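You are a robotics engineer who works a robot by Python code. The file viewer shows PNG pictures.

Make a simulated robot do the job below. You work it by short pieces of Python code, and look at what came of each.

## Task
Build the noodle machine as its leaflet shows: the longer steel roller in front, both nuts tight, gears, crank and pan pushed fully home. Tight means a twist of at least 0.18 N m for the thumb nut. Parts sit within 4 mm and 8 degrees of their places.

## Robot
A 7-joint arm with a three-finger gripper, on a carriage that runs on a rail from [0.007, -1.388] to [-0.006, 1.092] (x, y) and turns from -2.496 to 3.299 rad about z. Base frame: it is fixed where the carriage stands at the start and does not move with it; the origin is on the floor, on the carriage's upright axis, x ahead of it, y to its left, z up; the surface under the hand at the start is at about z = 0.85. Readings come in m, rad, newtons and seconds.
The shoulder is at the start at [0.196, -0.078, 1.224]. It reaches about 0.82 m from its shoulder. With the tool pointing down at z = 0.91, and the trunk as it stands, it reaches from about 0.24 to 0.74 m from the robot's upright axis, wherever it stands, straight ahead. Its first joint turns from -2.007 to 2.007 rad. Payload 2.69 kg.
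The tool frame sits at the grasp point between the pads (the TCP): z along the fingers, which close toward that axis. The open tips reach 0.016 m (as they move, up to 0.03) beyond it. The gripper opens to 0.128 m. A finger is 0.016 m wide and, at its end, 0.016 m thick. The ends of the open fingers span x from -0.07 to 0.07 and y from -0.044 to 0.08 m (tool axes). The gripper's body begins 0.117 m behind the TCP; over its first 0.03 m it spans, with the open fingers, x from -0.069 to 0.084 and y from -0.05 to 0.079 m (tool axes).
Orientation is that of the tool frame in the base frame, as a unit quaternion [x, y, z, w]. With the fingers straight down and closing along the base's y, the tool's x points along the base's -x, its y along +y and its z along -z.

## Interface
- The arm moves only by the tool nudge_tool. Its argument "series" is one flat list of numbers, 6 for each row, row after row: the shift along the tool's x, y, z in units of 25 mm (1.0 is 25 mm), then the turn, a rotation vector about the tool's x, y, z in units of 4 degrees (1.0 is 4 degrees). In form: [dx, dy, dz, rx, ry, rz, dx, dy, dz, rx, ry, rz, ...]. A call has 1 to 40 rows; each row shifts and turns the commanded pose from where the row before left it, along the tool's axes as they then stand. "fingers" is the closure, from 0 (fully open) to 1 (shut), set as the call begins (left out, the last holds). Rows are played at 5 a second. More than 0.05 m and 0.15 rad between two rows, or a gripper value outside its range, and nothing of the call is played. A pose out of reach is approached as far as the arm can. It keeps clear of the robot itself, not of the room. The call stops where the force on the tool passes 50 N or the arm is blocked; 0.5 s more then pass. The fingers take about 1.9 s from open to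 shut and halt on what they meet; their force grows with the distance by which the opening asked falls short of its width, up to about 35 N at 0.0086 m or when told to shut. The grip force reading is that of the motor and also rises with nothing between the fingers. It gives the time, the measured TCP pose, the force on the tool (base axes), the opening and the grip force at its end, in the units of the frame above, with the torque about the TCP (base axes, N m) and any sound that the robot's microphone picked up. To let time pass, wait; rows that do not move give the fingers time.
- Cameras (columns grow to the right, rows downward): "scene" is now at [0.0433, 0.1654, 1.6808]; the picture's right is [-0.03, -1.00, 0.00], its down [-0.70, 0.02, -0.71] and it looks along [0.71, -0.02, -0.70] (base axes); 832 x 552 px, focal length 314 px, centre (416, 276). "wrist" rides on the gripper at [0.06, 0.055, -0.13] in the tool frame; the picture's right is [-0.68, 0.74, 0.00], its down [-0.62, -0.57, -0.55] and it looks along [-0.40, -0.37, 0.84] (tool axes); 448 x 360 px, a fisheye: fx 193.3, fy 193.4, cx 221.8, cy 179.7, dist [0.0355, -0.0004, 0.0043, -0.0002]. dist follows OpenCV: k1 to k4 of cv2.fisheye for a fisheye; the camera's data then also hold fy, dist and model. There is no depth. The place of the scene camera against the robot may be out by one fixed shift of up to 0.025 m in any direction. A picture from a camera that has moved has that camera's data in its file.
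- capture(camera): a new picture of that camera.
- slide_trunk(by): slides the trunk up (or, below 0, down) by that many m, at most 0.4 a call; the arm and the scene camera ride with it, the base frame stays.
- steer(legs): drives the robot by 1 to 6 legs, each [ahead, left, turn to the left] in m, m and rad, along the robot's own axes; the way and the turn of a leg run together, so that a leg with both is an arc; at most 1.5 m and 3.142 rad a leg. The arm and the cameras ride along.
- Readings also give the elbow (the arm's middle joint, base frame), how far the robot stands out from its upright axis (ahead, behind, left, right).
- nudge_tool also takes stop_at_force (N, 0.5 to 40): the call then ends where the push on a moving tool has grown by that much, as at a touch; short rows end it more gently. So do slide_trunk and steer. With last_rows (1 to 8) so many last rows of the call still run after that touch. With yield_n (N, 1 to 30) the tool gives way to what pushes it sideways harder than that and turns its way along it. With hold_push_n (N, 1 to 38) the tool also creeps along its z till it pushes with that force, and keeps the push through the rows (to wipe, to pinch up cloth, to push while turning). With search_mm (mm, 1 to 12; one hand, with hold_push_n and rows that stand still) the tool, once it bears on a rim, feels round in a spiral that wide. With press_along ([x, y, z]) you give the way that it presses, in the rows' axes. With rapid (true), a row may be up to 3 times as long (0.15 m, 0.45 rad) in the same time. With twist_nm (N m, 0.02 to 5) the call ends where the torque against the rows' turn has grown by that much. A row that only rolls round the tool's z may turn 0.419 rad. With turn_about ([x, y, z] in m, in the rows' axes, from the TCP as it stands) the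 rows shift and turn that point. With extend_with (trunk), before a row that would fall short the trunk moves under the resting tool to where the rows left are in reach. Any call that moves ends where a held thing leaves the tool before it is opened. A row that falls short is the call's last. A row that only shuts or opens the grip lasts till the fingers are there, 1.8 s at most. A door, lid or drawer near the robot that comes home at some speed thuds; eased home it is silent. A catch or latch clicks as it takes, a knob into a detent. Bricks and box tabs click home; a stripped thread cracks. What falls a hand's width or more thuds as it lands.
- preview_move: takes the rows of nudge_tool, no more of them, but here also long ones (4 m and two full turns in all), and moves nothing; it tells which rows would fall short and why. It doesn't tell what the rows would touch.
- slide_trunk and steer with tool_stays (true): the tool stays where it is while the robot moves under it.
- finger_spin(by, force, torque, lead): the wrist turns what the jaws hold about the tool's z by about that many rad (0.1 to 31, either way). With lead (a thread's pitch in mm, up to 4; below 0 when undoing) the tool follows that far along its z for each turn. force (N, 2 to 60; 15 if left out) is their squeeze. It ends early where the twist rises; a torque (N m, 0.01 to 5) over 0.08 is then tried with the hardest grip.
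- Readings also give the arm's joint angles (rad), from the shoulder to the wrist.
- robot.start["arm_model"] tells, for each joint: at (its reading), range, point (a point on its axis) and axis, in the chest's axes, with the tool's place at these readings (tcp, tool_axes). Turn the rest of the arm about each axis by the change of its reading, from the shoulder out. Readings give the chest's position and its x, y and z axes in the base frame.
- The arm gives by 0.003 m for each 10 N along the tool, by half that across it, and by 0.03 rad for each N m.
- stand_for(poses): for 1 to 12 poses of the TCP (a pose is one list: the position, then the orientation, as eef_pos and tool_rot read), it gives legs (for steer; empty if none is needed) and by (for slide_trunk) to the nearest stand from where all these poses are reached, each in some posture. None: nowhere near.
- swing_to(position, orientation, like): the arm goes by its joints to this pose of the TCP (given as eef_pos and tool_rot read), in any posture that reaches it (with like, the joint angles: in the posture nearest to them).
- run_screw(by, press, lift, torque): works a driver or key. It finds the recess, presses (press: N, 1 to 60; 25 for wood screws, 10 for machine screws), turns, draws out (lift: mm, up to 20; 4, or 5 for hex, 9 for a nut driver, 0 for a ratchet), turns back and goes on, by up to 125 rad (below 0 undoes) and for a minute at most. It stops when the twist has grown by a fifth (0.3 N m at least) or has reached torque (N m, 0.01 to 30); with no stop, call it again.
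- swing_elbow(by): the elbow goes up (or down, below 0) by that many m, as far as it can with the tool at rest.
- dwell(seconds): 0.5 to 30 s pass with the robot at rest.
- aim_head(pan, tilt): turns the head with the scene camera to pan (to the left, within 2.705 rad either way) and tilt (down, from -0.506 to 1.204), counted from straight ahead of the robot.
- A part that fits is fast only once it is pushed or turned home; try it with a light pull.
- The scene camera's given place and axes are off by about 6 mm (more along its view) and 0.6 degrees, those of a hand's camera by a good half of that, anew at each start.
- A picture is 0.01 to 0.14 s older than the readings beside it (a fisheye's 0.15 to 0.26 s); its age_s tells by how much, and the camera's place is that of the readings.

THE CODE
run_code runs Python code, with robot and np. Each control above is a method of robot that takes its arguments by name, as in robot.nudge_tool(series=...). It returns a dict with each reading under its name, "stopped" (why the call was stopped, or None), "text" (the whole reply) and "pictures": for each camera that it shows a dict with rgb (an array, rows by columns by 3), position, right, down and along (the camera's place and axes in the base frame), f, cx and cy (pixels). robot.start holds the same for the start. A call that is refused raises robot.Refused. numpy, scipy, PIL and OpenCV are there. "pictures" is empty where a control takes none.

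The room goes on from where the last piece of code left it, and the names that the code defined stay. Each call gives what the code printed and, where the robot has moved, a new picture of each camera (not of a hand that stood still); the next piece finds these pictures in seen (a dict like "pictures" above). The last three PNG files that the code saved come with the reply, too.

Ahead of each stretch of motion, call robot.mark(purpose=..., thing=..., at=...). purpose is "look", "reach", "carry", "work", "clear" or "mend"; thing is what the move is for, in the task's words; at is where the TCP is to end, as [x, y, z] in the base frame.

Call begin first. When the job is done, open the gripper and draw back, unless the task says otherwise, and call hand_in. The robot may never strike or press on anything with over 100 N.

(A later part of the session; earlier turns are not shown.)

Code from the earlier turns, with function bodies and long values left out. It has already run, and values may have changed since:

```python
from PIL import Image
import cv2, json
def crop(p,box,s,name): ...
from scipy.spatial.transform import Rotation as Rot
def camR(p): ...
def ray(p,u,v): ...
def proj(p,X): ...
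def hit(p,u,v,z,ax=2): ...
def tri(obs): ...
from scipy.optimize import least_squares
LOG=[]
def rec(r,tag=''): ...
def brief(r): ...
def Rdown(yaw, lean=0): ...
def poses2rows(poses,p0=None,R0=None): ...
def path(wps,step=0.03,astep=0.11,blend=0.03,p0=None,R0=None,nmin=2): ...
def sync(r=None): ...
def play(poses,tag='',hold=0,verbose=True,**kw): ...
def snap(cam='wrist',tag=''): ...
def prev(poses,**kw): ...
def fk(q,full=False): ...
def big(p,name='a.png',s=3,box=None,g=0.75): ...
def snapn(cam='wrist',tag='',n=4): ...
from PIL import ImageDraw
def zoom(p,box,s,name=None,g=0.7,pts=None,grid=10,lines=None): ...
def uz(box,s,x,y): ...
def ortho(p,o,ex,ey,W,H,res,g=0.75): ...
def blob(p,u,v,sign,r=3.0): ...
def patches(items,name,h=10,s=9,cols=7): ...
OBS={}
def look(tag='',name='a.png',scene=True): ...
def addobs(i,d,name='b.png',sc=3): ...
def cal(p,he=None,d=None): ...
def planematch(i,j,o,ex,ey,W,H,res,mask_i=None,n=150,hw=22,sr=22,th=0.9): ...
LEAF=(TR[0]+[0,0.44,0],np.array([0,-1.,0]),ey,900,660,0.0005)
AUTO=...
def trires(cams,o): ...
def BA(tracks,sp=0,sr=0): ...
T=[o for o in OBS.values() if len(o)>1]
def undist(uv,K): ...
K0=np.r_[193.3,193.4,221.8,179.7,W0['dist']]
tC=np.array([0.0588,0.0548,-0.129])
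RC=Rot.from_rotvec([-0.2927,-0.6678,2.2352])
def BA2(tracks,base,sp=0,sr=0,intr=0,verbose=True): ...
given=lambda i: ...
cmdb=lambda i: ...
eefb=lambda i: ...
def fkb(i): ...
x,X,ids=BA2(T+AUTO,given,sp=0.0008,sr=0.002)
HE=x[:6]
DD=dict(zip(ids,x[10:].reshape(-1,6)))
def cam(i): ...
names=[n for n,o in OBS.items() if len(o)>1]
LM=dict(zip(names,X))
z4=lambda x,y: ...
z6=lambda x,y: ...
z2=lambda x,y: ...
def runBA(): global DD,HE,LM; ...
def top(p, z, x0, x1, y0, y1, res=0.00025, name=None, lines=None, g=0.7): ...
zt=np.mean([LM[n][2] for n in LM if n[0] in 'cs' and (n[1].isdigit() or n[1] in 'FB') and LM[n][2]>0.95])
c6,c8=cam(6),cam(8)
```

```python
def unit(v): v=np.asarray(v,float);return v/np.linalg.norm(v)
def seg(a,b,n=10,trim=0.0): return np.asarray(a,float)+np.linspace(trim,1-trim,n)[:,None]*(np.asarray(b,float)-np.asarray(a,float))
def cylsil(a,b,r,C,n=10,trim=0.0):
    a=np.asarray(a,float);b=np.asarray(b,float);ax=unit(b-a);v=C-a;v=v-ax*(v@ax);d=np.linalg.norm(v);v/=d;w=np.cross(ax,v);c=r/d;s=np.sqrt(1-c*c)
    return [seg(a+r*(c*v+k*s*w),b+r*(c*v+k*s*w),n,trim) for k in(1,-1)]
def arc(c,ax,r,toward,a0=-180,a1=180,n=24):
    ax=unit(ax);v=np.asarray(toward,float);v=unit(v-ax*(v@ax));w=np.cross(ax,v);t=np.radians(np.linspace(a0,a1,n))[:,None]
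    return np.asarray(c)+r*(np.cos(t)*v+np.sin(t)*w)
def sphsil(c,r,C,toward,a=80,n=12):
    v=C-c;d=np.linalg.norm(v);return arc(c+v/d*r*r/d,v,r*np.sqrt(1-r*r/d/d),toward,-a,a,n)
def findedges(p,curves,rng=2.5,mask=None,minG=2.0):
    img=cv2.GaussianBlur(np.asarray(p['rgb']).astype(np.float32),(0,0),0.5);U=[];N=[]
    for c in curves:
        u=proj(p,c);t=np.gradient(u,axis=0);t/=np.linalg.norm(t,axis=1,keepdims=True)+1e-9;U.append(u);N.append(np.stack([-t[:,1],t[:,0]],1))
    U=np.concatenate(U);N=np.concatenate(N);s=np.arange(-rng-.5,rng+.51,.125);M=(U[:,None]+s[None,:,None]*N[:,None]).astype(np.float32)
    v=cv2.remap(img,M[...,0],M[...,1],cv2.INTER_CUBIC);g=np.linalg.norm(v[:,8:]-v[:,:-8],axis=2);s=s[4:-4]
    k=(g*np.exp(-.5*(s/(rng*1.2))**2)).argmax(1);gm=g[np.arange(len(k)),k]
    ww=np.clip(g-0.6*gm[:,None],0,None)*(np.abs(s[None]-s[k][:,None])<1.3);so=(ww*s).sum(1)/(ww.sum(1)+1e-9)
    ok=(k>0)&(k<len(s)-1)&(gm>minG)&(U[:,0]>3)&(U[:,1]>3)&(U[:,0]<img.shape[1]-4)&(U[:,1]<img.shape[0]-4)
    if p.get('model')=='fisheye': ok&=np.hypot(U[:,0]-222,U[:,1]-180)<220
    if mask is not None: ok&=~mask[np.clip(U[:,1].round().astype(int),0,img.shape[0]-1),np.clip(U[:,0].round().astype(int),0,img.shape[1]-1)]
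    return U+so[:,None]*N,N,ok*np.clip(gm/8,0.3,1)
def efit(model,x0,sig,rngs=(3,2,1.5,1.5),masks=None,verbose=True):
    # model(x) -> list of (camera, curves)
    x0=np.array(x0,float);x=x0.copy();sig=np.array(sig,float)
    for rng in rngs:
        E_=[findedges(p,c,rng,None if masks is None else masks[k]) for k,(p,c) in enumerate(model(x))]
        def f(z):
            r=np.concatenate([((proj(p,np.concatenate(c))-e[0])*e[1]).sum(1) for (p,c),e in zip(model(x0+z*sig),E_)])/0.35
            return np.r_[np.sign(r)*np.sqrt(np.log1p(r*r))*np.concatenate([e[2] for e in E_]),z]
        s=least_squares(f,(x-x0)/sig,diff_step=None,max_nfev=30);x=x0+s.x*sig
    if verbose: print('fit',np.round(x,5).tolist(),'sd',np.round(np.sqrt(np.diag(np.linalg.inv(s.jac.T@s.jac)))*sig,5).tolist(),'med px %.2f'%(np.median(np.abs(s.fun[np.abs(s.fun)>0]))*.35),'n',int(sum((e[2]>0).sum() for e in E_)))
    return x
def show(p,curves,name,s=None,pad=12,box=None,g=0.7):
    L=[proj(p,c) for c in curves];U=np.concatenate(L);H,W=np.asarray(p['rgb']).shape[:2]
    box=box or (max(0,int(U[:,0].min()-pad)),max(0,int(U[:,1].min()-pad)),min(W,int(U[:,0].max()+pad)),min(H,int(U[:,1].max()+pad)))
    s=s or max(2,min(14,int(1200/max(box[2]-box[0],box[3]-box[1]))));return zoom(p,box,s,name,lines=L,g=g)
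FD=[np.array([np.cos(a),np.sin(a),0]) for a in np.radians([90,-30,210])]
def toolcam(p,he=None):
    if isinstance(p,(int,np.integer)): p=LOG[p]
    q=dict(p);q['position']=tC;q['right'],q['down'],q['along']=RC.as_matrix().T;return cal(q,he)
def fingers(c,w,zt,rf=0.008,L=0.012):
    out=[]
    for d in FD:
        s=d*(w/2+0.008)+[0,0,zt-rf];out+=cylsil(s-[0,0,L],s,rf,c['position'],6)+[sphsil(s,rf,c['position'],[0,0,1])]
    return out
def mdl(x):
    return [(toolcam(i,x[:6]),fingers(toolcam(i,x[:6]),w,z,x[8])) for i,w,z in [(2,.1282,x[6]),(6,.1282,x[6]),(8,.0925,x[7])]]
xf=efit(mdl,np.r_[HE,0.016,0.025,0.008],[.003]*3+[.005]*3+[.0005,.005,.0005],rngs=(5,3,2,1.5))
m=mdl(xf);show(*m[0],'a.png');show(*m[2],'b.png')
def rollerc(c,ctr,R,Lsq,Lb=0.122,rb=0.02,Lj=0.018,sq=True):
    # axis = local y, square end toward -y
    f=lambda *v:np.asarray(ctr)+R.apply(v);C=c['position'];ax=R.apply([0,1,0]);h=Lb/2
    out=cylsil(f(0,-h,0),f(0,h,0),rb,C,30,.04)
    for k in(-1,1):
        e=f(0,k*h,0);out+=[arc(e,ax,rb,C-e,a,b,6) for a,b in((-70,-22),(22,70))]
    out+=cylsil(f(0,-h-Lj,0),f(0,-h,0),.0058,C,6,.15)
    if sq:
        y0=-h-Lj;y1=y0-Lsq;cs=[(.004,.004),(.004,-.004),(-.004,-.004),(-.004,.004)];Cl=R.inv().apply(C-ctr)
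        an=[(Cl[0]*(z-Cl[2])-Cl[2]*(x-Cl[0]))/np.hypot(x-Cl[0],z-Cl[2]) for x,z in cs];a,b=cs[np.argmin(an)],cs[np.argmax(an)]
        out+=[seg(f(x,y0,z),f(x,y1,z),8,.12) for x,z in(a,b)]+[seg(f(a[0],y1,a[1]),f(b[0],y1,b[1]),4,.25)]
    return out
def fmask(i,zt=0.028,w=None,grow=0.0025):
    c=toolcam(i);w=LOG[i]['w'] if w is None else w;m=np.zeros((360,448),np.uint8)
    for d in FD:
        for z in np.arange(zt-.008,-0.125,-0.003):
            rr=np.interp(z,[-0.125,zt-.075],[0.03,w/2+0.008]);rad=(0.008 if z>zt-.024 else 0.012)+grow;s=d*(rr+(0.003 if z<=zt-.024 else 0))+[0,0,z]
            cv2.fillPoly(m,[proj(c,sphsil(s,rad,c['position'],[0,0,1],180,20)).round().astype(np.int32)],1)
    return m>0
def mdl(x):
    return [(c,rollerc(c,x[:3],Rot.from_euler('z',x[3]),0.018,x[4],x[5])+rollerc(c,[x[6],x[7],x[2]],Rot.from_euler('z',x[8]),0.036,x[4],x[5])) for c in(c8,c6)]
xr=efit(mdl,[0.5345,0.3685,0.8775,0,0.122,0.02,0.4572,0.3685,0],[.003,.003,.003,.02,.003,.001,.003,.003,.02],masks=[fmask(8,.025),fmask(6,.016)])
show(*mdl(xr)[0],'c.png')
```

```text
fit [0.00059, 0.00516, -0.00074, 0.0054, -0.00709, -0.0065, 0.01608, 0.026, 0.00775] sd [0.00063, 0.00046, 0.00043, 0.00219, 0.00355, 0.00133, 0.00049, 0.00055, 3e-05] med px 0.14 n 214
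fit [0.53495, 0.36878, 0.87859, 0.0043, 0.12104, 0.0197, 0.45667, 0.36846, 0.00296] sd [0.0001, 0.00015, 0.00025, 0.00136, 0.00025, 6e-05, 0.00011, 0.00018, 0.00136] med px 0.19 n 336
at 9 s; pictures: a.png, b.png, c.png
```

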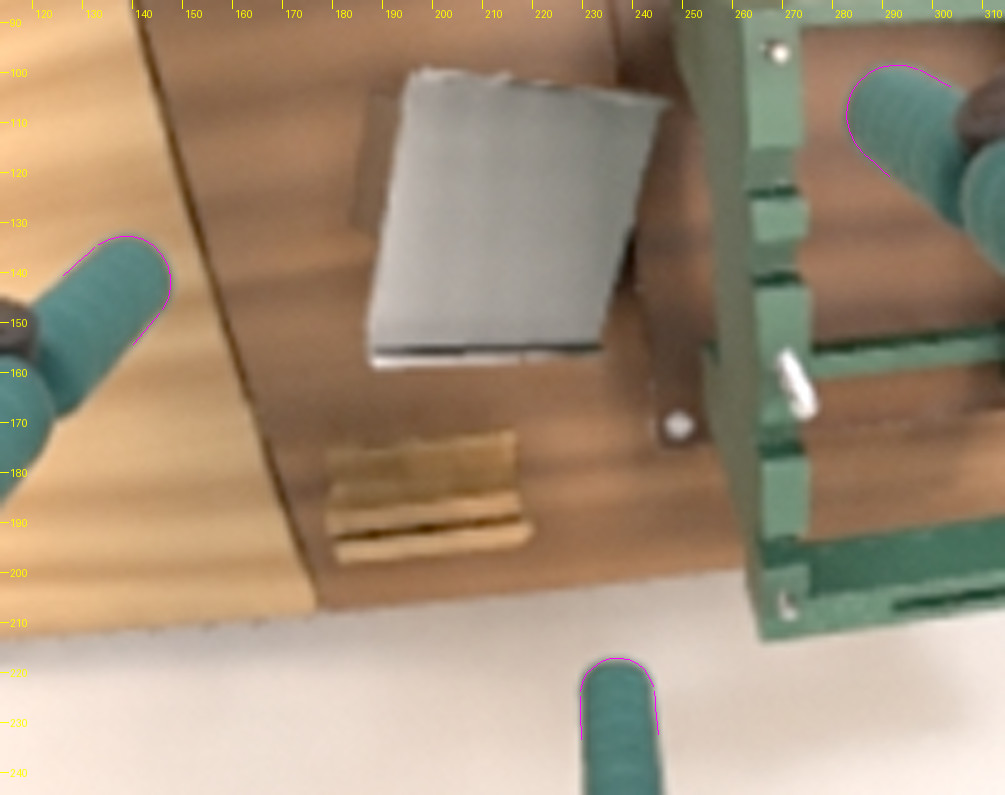

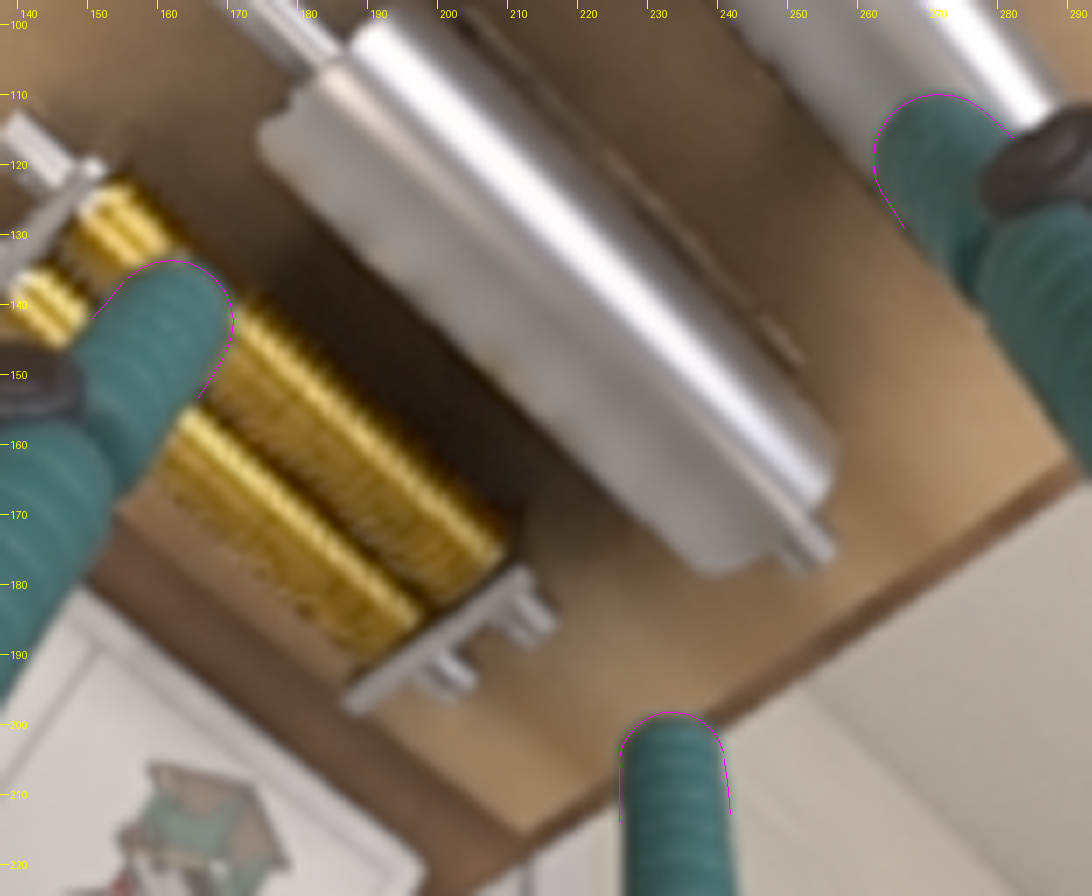

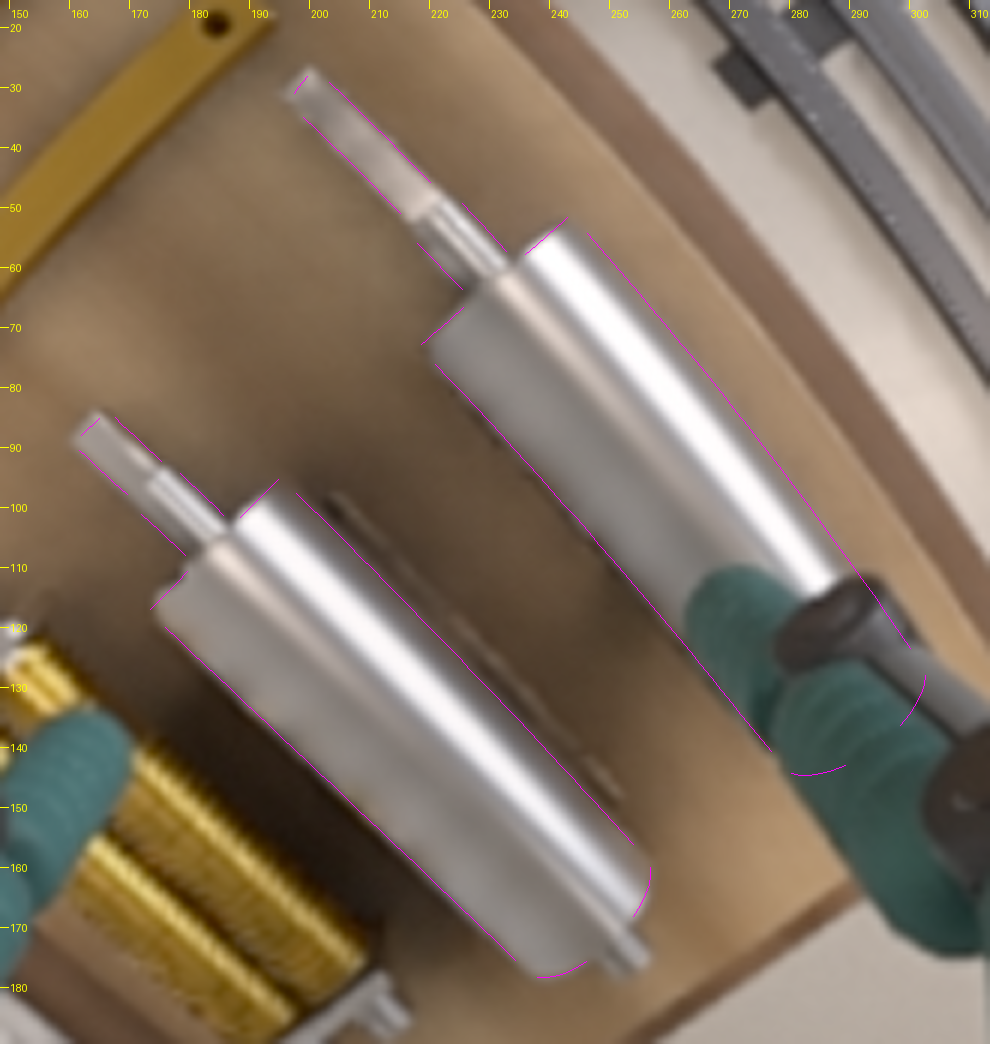

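```python
def fw(w): return float(np.clip(1-w/0.1275,0,1))
robot.mark(purpose='reach',thing='shorter steel roller',at=[0.544,0.364,0.898])
r=play(path([((0.5435,0.364,0.94),Rdown(90))]),'r1a',fingers=fw(0.072))
w=look('r1a',None)
def ztip(w): return 0.030-0.065+np.sqrt(0.065**2-(w/2+0.008-0.032)**2)
FSET=[2,6,8,w['id']]
def mdlf(x):
    return [(toolcam(i,x[:6]),fingers(toolcam(i,x[:6]),LOG[i]['w']+x[7],ztip(LOG[i]['w']),x[6])) for i in FSET]
xf=efit(mdlf,np.r_[HE,0.008,0],[.003]*3+[.005]*3+[.0005,.002],rngs=(5,3,2,1.5))
c10=cam(w['id'])
def mdl(x):
    return [(c,rollerc(c,x[:3],Rot.from_euler('z',x[3]),0.018,x[4],x[5])+rollerc(c,[x[6],x[7],x[2]],Rot.from_euler('z',x[8]),0.036,x[4],x[5])) for c in(c10,c6)]
xr2=efit(mdl,[0.5345,0.3685,0.8775,0,0.122,0.02,0.4572,0.3685,0],[.003,.003,.003,.02,.003,.001,.003,.003,.02],masks=[fmask(w['id'],.029),fmask(6,.016)])
show(*mdl(xr2)[0],'c.png')
```

```text
stop: None | t 10.6 pos [0.5437, 0.3654, 0.9395] q [0.707, -0.707, 0.0, 0.002] F [-0.3, 0.0, 0.7] T [-0.01, -0.01, -0.05] w 0.0719 gf 0.1 J [-0.131, -0.681, 1.119, 1.129, -0.281, 1.049, -1.042] | cmd [0.5435 0.364  0.94  ] | log 10
wrist pic 10
fit [0.00078, 0.00503, -0.00163, 0.00405, -0.00822, -0.00715, 0.00785, 0.00081] sd [0.00059, 0.00037, 0.00044, 0.00204, 0.00333, 0.00128, 3e-05, 0.00031] med px 0.15 n 286
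fit [0.53404, 0.36824, 0.87889, 0.0042, 0.11982, 0.01968, 0.45714, 0.36834, -0.00143] sd [9e-05, 0.00018, 0.00028, 0.00131, 0.00026, 6e-05, 9e-05, 0.00014, 0.00111] med px 0.22 n 330
at 11 s; pictures: scene, wrist, c.png
```

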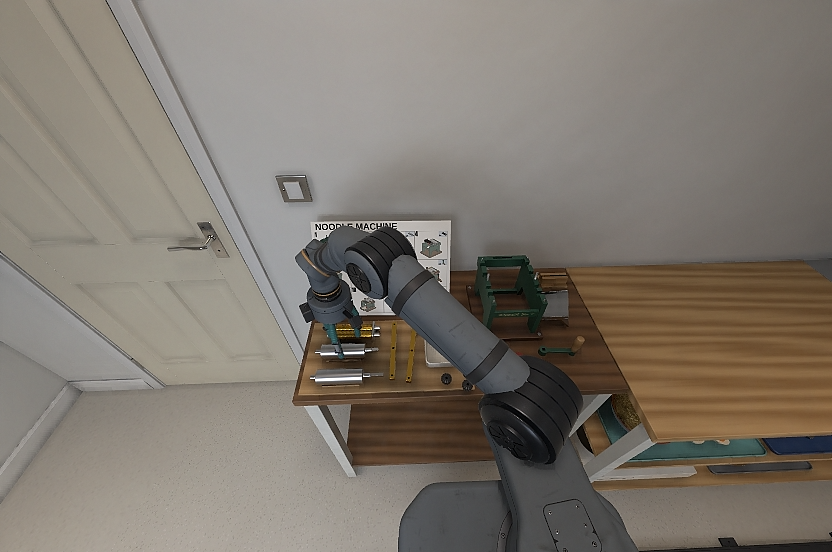

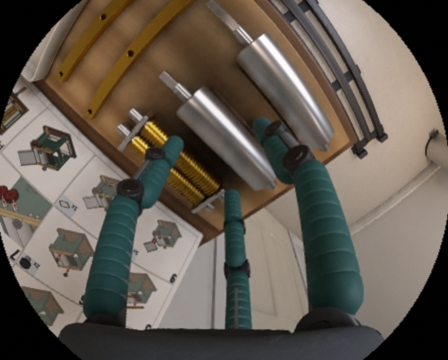

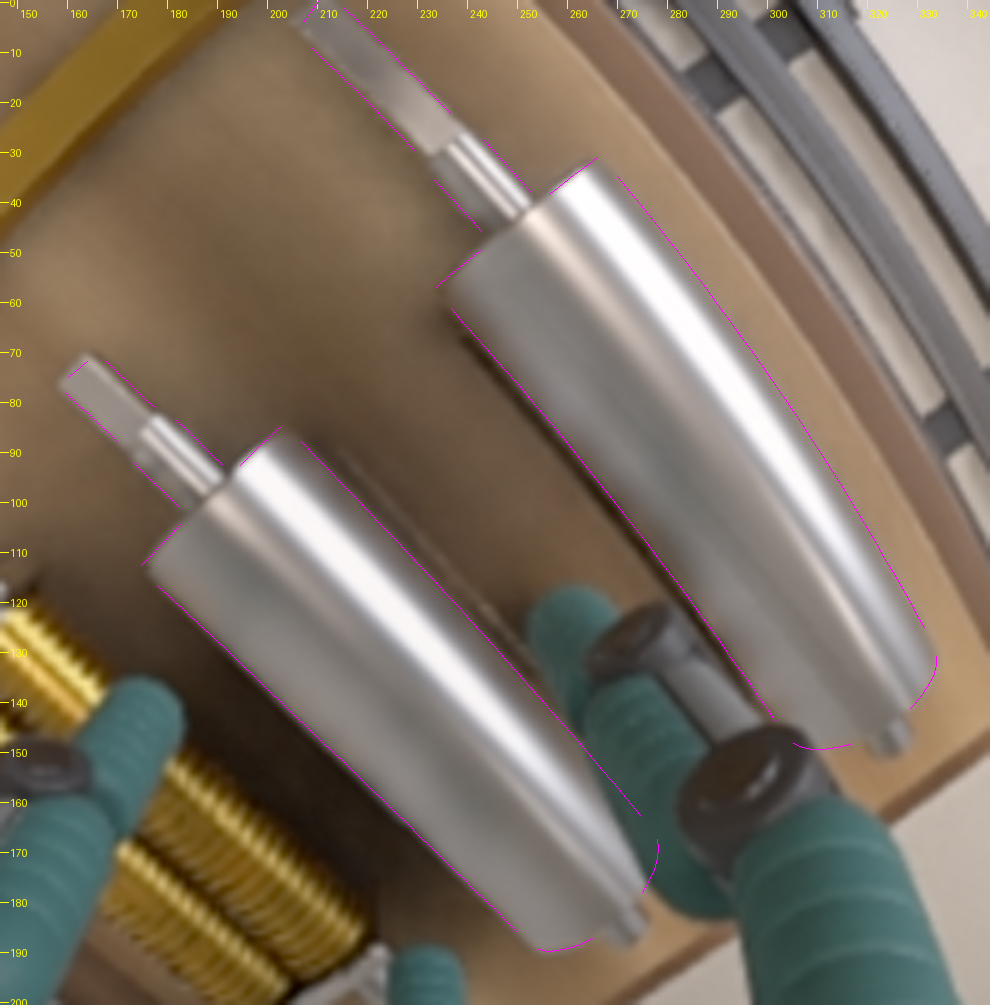

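```python
import inspect
HE0=xf[:6].copy()
def BA3(tracks,sp=0.0008,sr=0.002,hp=0.0006,hr=0.002,verbose=True):
    ids=sorted({i for o in tracks for i in o});ti=np.array([k for k,o in enumerate(tracks) for i in o]);ci=np.array([ids.index(i) for o in tracks for i in o]);uv=np.array([v for o in tracks for v in o.values()])
    P0=np.array([given(i)[0] for i in ids]);R0=np.array([given(i)[1] for i in ids]);ud=undist(uv,K0)
    def f(x,ret=False):
        P=P0+R0@x[:3];R=R0@Rot.from_rotvec(x[3:6]).as_matrix()
        dd=x[6:].reshape(-1,6);P=P+dd[:,:3];R=Rot.from_rotvec(dd[:,3:]).as_matrix()@R
        d=np.einsum('nij,nj->ni',R[ci],ud);M=np.eye(3)-d[:,:,None]*d[:,None,:];w=np.ones(len(d))
        for _ in range(2):
            A_=np.zeros((len(tracks),3,3));b=np.zeros((len(tracks),3));np.add.at(A_,ti,M*w[:,None,None]);np.add.at(b,ti,np.einsum('nij,nj->ni',M,P[ci])*w[:,None])
            X=np.linalg.solve(A_,b[...,None])[...,0];v=X[ti]-P[ci];w=1/(v**2).sum(1)
        e=(v*np.sqrt(w)[:,None]-d)*193
        if ret: return X,e
        e=e/0.2;n=np.linalg.norm(e,axis=1,keepdims=True)+1e-9;e=e/n*np.sqrt(2*np.log1p(n**2/2))
        return np.r_[e.ravel(),(x[:3]-HE0[:3])/hp,(x[3:6]-HE0[3:])/hr,(dd/np.r_[[sp]*3,[sr]*3]).ravel()]
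    s=least_squares(f,np.r_[HE0,np.concatenate([DD.get(i,np.zeros(6)) for i in ids])],x_scale='jac',max_nfev=60)
    X,e=f(s.x,True);print('he',s.x[:6],'cost %.1f med %.3f'%(s.cost,np.median(np.linalg.norm(e,axis=1))))
    if verbose: print(np.c_[ids,s.x[6:].reshape(-1,6)*1e3].round(1))
    return s.x,X,ids
def runBA(show=True,**k):
    global HE,DD,LM
    names=[n for n,o in OBS.items() if len(o)>1]
    x,X,ids=BA3([OBS[n] for n in names]+AUTO,**k);HE=x[:6];DD=dict(zip(ids,x[6:].reshape(-1,6)));LM=dict(zip(names,X))
    if show: print('; '.join(f'{n} {LM[n]}' for n in names))
def track(i,names,name='b.png'):
    d={};m=fmask(i,ztip(LOG[i]['w']))
    for n in names:
        u,v=proj(cam(i),LM[n])
        if 5<u<443 and 5<v<320 and np.hypot(u-222,v-180)<218 and not m[int(v),int(u)]:
            dist=np.linalg.norm(LM[n]-LOG[i]['position']);sg,rm={'sA':(-1,.0035),'sB':(-1,.0035),'ge':(-1,.005),'cr':(-1,.005),'sc':(1,.005),'nu':(-1,.003),'pi':(1,.0025)}[n[:2]]
            d[n]=(u,v,sg,max(1.8,rm/dist*200))
    addobs(i,d,name if d else None,1)
    for n in d:
        e=np.array(OBS[n][i])-d[n][:2];print(n,e.round(1),end=' ')
        if np.linalg.norm(e)>3: OBS[n].pop(i)
    print()
track(10,['sAm','sAb','sBm','sBb'],None)
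AUTO+=planematch(8,10,*LEAF)
runBA()
c6,c8,c10=cam(6),cam(8),cam(10)
def mdl(x):
    return [(c,rollerc(c,x[:3],Rot.from_euler('z',x[3]),0.018,x[4],x[5])+rollerc(c,[x[6],x[7],x[2]],Rot.from_euler('z',x[8]),0.036,x[4],x[5])) for c in(c10,c8,c6)]
xr2=efit(mdl,[0.5345,0.3685,0.881,0,0.121,0.02,0.4572,0.3685,0],[.003,.003,.003,.02,.003,.001,.003,.003,.02],masks=[fmask(10,.029),fmask(8,.026),fmask(6,.016)])
```

```text
sAm [ 1.4 -0. ] sAb [ 1.3 -0.3] sBm [1.2 0.2] sBb [ 1.1 -0.6] 
he [ 0.0012  0.0049 -0.0017  0.003  -0.0067 -0.005 ] cost 155.5 med 0.059
[[ 1.   0.8  0.3 -0.6 -2.6 -0.7  3.2]
 [ 2.  -0.2  0.5  0.5  5.9 -0.1 -2.9]
 [ 4.  -0.  -1.3  0.2 -1.9 -1.3 -4.6]
 [ 6.   0.2 -0.1 -0.5 -0.1 -0.2  1.2]
 [ 8.  -0.4  0.8 -0.2 -1.   2.3  1.4]
 [10.  -0.4 -0.3  0.5  0.1 -1.1  0.7]]
scrFR [ 0.5786 -0.2076  0.8689]; scrFL [ 0.5774 -0.0307  0.8712]; pinFR [ 0.5929 -0.1884  1.0188]; pinFL [ 0.5919 -0.0467  1.0143]; gear1 [ 0.5123 -0.0525  0.8667]; gear2 [ 0.5017 -0.127   0.8655]; crank [ 0.5273 -0.2054  0.87  ]; sAm [0.5352 0.1756 0.8732]; sAf [0.4512 0.1856 0.8736]; sAb [0.6192 0.1656 0.8737]; sBm [0.5451 0.2292 0.8733]; sBf [0.4602 0.2309 0.8729]; sBb [0.63   0.2274 0.8732]; nut1 [0.4423 0.0858 0.8857]; cFRo [ 0.5843 -0.195   1.01  ]; cFLo [ 0.5825 -0.042   1.0098]; cFLi [ 0.5837 -0.0562  1.0101]; cBR [ 0.7886 -0.1943  1.0024]; cBL [ 0.7867 -0.0412  1.0035]; s1Ro [ 0.6183 -0.1955  1.0081]; s1Ri [ 0.6183 -0.1815  1.0092]; s1Li [ 0.6168 -0.0556  1.0111]; s1Lo [ 0.6167 -0.0416  1.0097]; s2Ro [ 0.6566 -0.1955  1.0068]; s2Lo [ 0.655  -0.0421  1.0103]; s2Li [ 0.6546 -0.0559  1.0108]; s3Lo [ 0.7087 -0.0419  1.0088]; s3Li [ 0.7082 -0.0558  1.0098]; s4Lo [ 0.7366 -0.0407  1.0105]; s4Li [ 0.7362 -0.0541  1.0115]; s4Ro [ 0.7399 -0.1954  1.0075]; s4Ri [ 0.7382 -0.1807  1.0097]; slotL [ 0.7789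 -0.0874  1.0037]; slotR [ 0.7791 -0.1482  1.0035]; pinBL [ 0.7607 -0.0481  1.0191]; pinBR [ 0.7615 -0.188   1.0188]; studL [ 0.6763 -0.0484  1.0361]; studR [ 0.6791 -0.1878  1.0326]
fit [0.53606, 0.36899, 0.88143, 0.00456, 0.12094, 0.01982, 0.45818, 0.36892, -0.00127] sd [8e-05, 0.00013, 0.00025, 0.00096, 0.00021, 5e-05, 9e-05, 0.00013, 0.00101] med px 0.22 n 484
at 11 s; pictures: none, as the robot has not moved
```

```python
r=play(path([((0.5448,0.364,0.8995),Rdown(90))],step=0.012),'r1b',stop_at_force=6)
if not r['stopped']:
    r=play([],hold=1,fingers=fw(0.046))
    w=look('r1grip',None,scene=False)
    RY=Rot.from_euler('z',90,degrees=True)*Rot.from_euler('y',180,degrees=True)
    print(RY.apply([0,1,0]),(Rdown(90).inv()).apply([0,1,0]))
    RT=Rdown(90).inv()
    def inhand(i,Lsq,x0=(-0.005,0.0093,0.018,0,0),name='c.png'):
        c=toolcam(i);m=lambda x:[(c,rollerc(c,x[:3],Rot.from_rotvec([0,x[3],x[4]])*RT,Lsq,0.121,0.0198))]
        x=efit(m,x0,[.003,.002,.003,.02,.01],rngs=(4,3,2,1.5),masks=[fmask(i,.03)]);show(*m(x)[0],name);return x
    h1=inhand(w['id'],0.018)
```

```text
stop: None | t 12.8 pos [0.5453, 0.3647, 0.9] q [0.707, -0.707, 0.001, 0.002] F [0.3, 0.0, -0.7] T [-0.02, 0.0, 0.03] w 0.0719 gf 0.0 J [-0.138, -0.668, 1.213, 1.1, -0.258, 0.969, -1.021] | cmd [0.5448 0.364  0.8995] | log 12
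stop: None | t 13.8 pos [0.5456, 0.3645, 0.9003] q [0.707, -0.707, 0.001, 0.002] F [0.5, -0.8, 0.3] T [-0.03, -0.02, 0.02] w 0.0573 gf 34.5 J [-0.138, -0.668, 1.213, 1.1, -0.26, 0.969, -1.023] | cmd [0.5448 0.364  0.8995] | log 12
wrist pic 12
[-1.  0.  0.] [-1.  0.  0.]
fit [-0.00439, 0.0106, 0.01538, 0.01962, 0.00478] sd [0.00014, 0.0002, 0.00055, 0.00752, 0.00295] med px 0.15 n 55
at 14 s; pictures: scene, wrist, c.png
```

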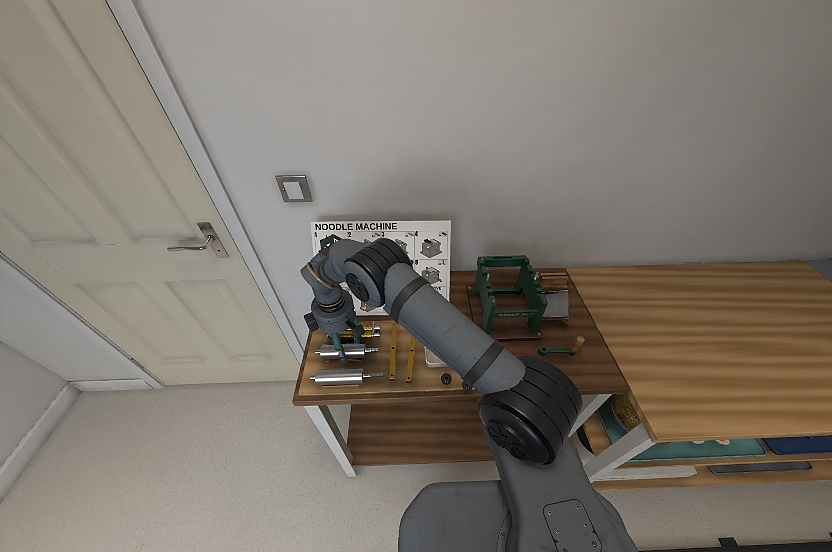

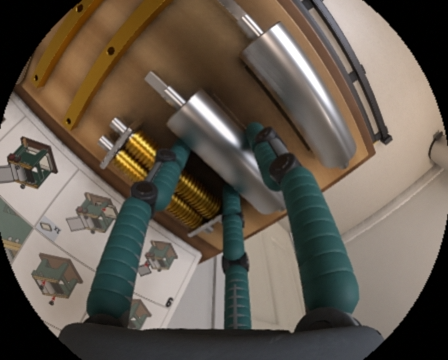

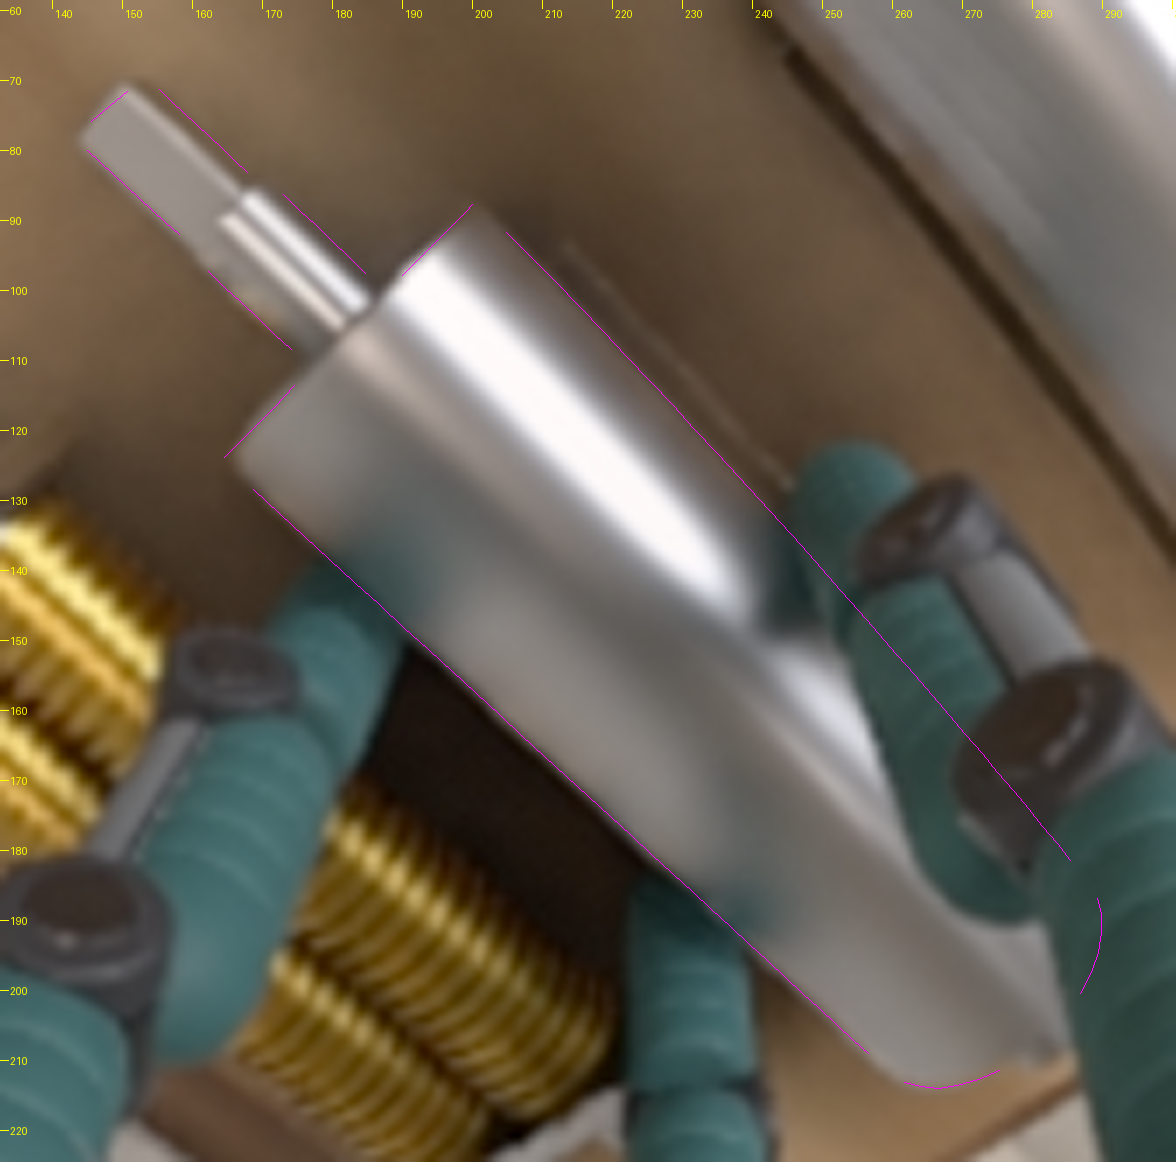

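```python
hh=np.array([-0.0045,0.0097,0.018])
def tcp_for(X,R,h): return np.asarray(X)-R.apply(h)
Rp=Rot.from_euler('z',0.4,degrees=True)*Rdown(90,38)
wps=[((0.545,0.364,0.98),Rdown(90)),((0.60,0.12,1.09),Rdown(90,12)),(tcp_for((0.735,-0.1185,1.08),Rp,hh),Rp),(tcp_for((0.7442,-0.1185,1.036),Rp,hh),Rp)]
P=path(wps,blend=0.05);print(len(P));pr=prev(P)
if 'every row' in pr['text']:
    robot.mark(purpose='carry',thing='shorter steel roller',at=tcp_for((0.7442,-0.1185,1.004),Rp,hh).tolist())
    r=play(P,'r1over',hold=2);w=look('r1over');h1b=inhand(w['id'],0.018)
```

```text
25
every row is in reach
stop: None | t 20.1 pos [0.7429, -0.1213, 1.0568] q [0.672, -0.667, 0.228, -0.229] F [-0.4, 0.2, -5.1] T [-0.03, 0.07, -0.01] w 0.0573 gf 34.7 J [0.899, -0.901, 0.777, 1.607, -0.01, 0.112, -1.621] | cmd [ 0.7408 -0.123   1.0562] | log 13
wrist pic 13
fit [-0.00391, 0.01017, 0.01716, -0.00058, 0.00171] sd [0.00012, 0.00024, 0.00066, 0.00727, 0.00281] med px 0.12 n 65
at 20 s; pictures: scene, wrist, a.png, c.png
```

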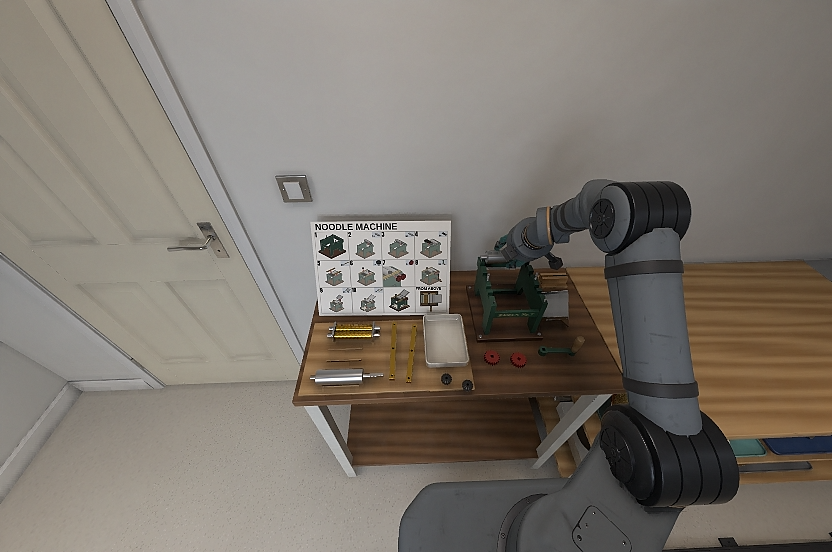

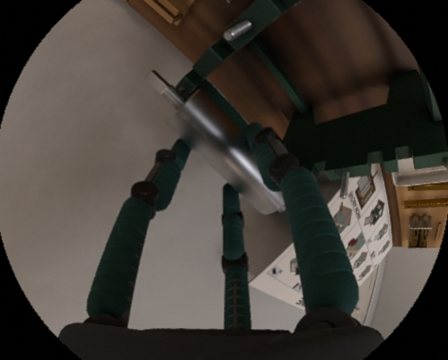

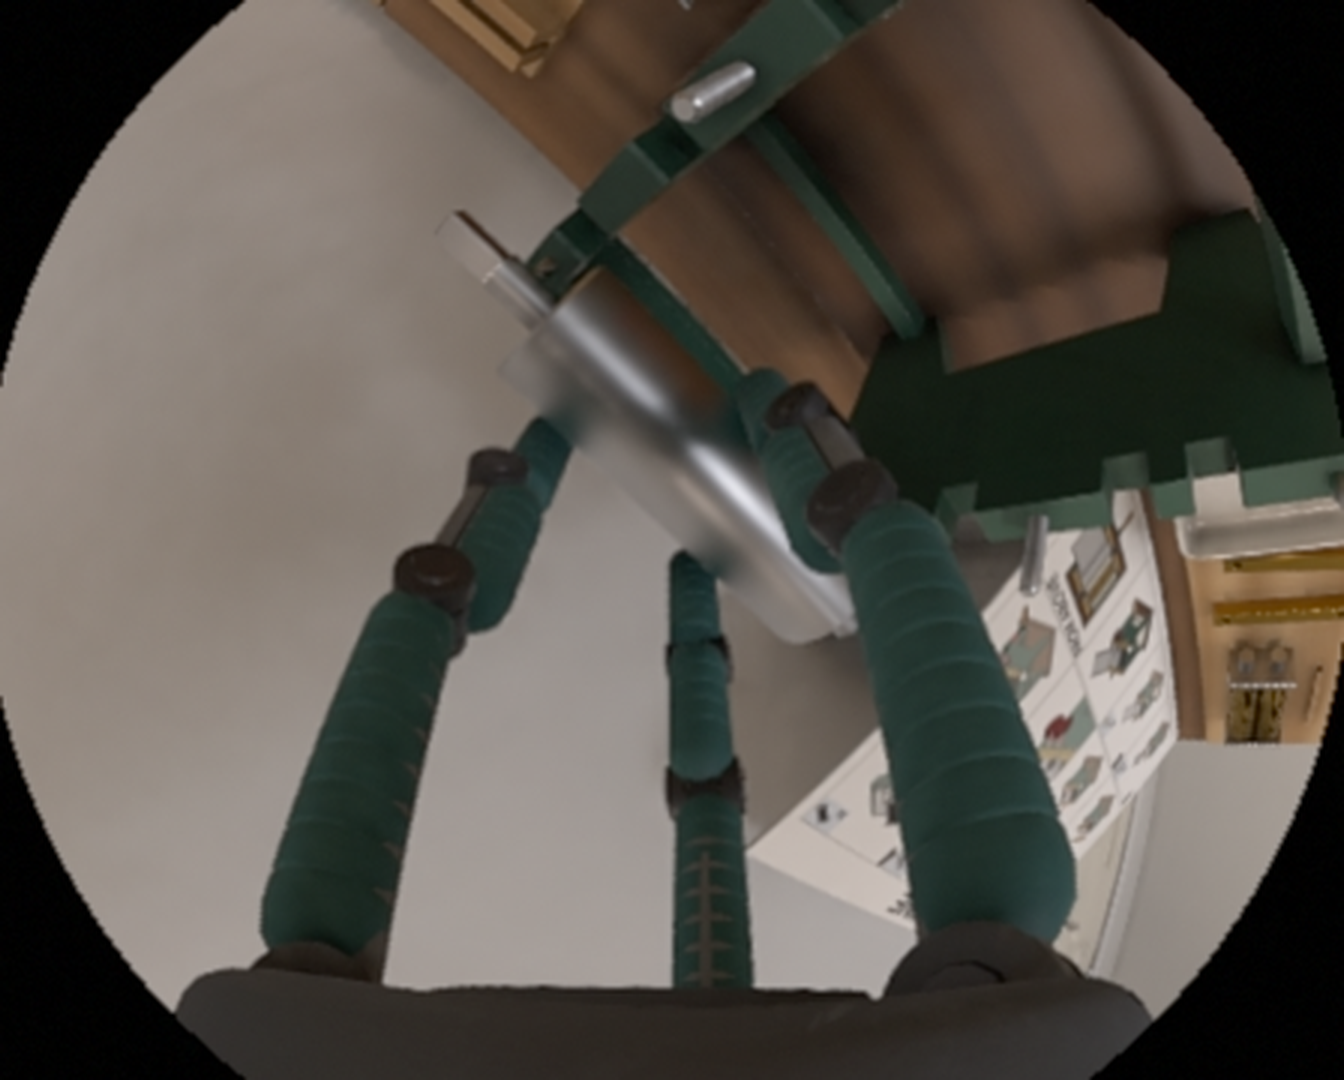

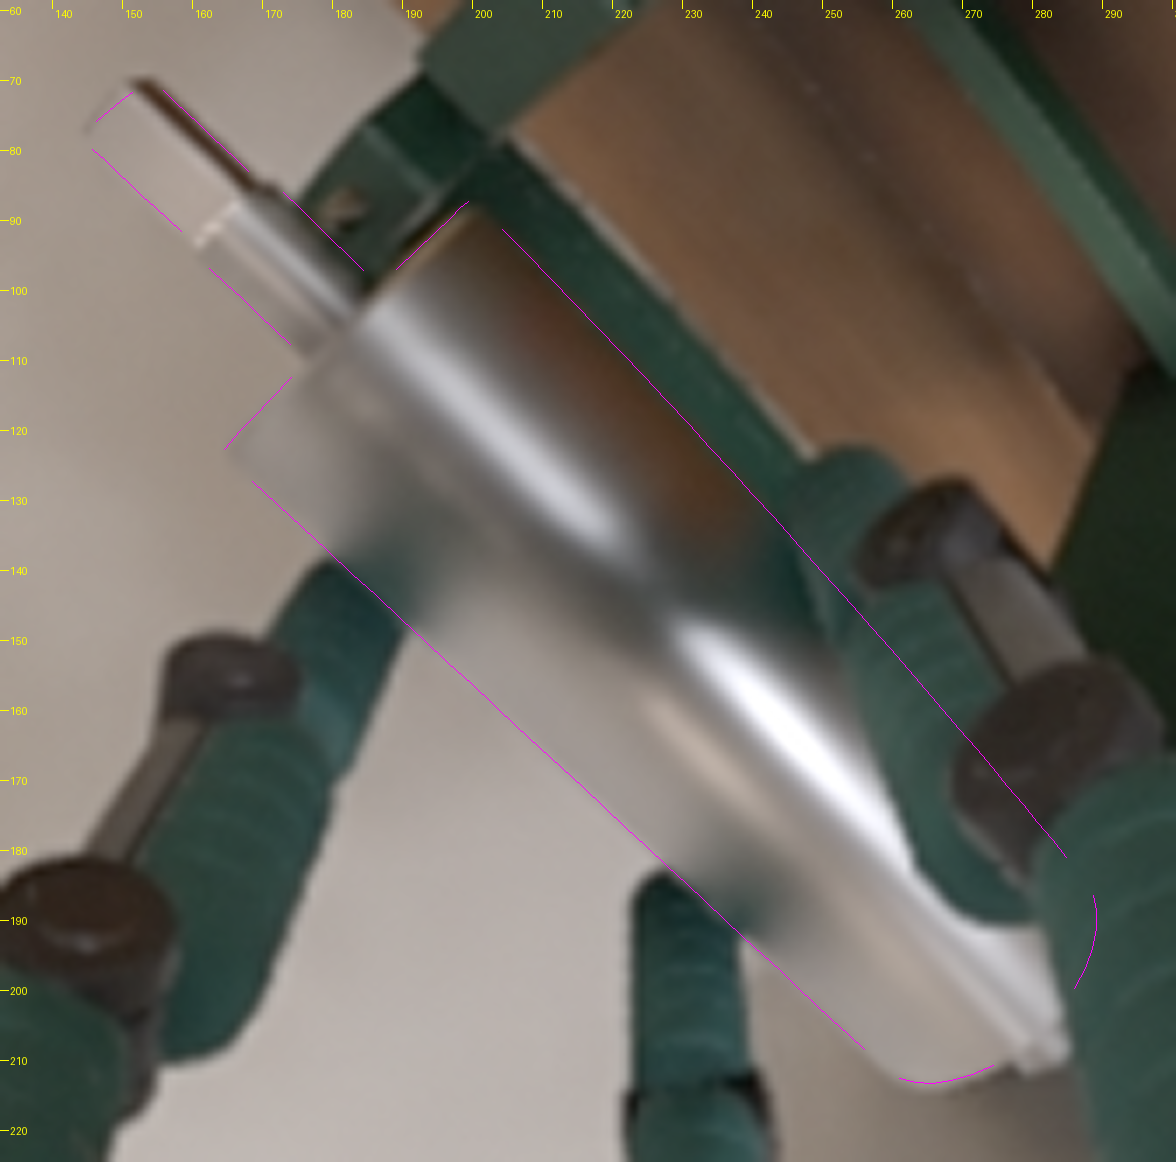

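```python
# frame local coords: origin between studs on the top face
FN=['wi','wo','xf','s1','s2','s3','s4','sw','sd','hs','rs','xb','zb','xe']
FP=dict(wi=.0625,wo=.0765,xf=-.093,s1=-.053,s2=-.028,s3=.026,s4=.067,sw=.0126,sd=.012,hs=.028,rs=.003,xb=.111,zb=-.006,xe=.092)
def frame_geo(P):
    xs=[P['xf']]+[P[k]+s*P['sw']/2 for k in('s1','s2','s3','s4') for s in(-1,1)]+[P['xe']];Ed=[];Bx=[]
    for sg in(1,-1):
        yi,yo=sg*P['wi'],sg*P['wo'];lo,hi=min(yi,yo),max(yi,yo);Bx.append(((xs[0],lo,-.085),(xs[-1],hi,-P['sd'])))
        for k in range(9):
            z=0 if k%2==0 else -P['sd']
            if k%2==0: Bx.append(((xs[k],lo,-.02),(xs[k+1],hi,0)))
            for y in(yi,yo): Ed.append(((xs[k],y,z),(xs[k+1],y,z),[8,3,3,3,10,3,7,3,4][k]))
        for k in range(9): Ed.append(((xs[k],yi,0),(xs[k],yo,0),4))
        for k in range(1,9):
            for y in(yi,yo): Ed.append(((xs[k],y,0),(xs[k],y,-P['sd']),3))
        for y in(yi,yo): Ed.append(((xs[0],y,0),(xs[0],y,-.04),5))
    Ed.append(((P['xb'],-P['wo'],P['zb']),(P['xb'],P['wo'],P['zb']),20));Bx.append(((P['xe'],-P['wo'],-.04),(P['xb'],P['wo'],P['zb'])))
    return Ed,Bx
def occl(C,X,Bx,eps=0.0002):
    d=X-C;o=np.zeros(len(X),bool)
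    for lo,hi in Bx:
        with np.errstate(divide='ignore',invalid='ignore'):
            t1=(np.array(lo)+eps-C)/d;t2=(np.array(hi)-eps-C)/d
        tn=np.minimum(t1,t2).max(1);tf=np.maximum(t1,t2).min(1);o|=(tn<tf)&(tn<1)&(tf>0)
    return o
def frame_curves(c,o,yaw,P,sel=None,extra=(),studs=True):
    R=Rot.from_euler('z',yaw).as_matrix();o=np.asarray(o);Ed,Bx=frame_geo(P);Cl=(c['position']-o)@R
    cv=[seg(a,b,n,min(.25,.003/np.linalg.norm(np.subtract(a,b)))) for a,b,n in Ed];ym=(P['wi']+P['wo'])/2
    if studs:
      for sg in(1,-1):
        t=np.array([0,sg*ym,P['hs']]);cv+=cylsil([0,sg*ym,0.0],t,P['rs'],Cl,8,.12)+[arc(t,[0,0,1],P['rs'],t-Cl,-50,50,4)]
    if sel is None:
        sel=[]
        for k,q in enumerate(cv):
            v=np.where(~occl(Cl,q,list(Bx)+list(extra)))[0];u=proj(c,q@R.T+o)
            if len(v)>=3 and np.linalg.norm(u[0]-u[-1])>2.0 and np.all(np.hypot(u[:,0]-222,u[:,1]-180)<260): sel.append((k,v))
        return sel
    return [cv[k][v]@R.T+o for k,v in sel]
FO=np.array([0.6772,-0.1185,1.0095]);FYAW=0.007
def fitframe(ids,shape=True,extra={},masks=None,rngs=(3,2,1.5,1.2),sp=0.0008,sr=0.0025):
    sels={i:frame_curves(cam(i),FO,FYAW,FP,extra=extra.get(i,())) for i in ids};n=len(FN)
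    def m(x):
        P=dict(zip(FN,x[4:4+n]));out=[]
        for k,i in enumerate(ids):
            c=cal(i,None,x[4+n+6*k:10+n+6*k]);out.append((c,frame_curves(c,x[:3],x[3],P,sels[i])))
        return out
    x=efit(m,np.r_[FO,FYAW,[FP[k] for k in FN],np.concatenate([DD.get(i,np.zeros(6)) for i in ids])],[.003]*3+[.01]+[.002 if shape else 1e-6]*n+([sp]*3+[sr]*3)*len(ids),rngs=rngs,masks=masks or [fmask(i,ztip(LOG[i]['w'])) for i in ids],verbose=False)
    print('frame',x[:4],{k:round(v*1e3,1) for k,v in zip(FN,x[4:4+n])});print(np.c_[ids,x[4+n:].reshape(-1,6)*1e3].round(1))
    return x,m(x)
ex={13:[((.067-.022,-.1,.004),(.067+.022,.08,.048))]}
x,mm=fitframe([2,4,6,13],extra=ex)
show(*mm[3],'a.png',box=(150,0,448,210),g=.55);show(*mm[1],'b.png')
```

```text
frame [ 0.6767 -0.1179  1.01    0.0042] {'wi': np.float64(62.7), 'wo': np.float64(76.6), 'xf': np.float64(-93.9), 's1': np.float64(-53.0), 's2': np.float64(-28.5), 's3': np.float64(25.9), 's4': np.float64(66.4), 'sw': np.float64(13.1), 'sd': np.float64(13.1), 'hs': np.float64(25.5), 'rs': np.float64(2.9), 'xb': np.float64(110.3), 'zb': np.float64(-6.1), 'xe': np.float64(92.0)}
[[ 2.  -0.4  1.   0.4  5.8  0.5 -2.3]
 [ 4.  -0.8 -1.6 -0.2  1.  -2.1 -7.3]
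 [ 6.   0.1  0.2 -0.4  0.7 -0.5  1.2]
 [13.   1.1 -0.4  0.4  0.9 -2.4  2. ]]
at 20 s; pictures: a.png, b.png
```

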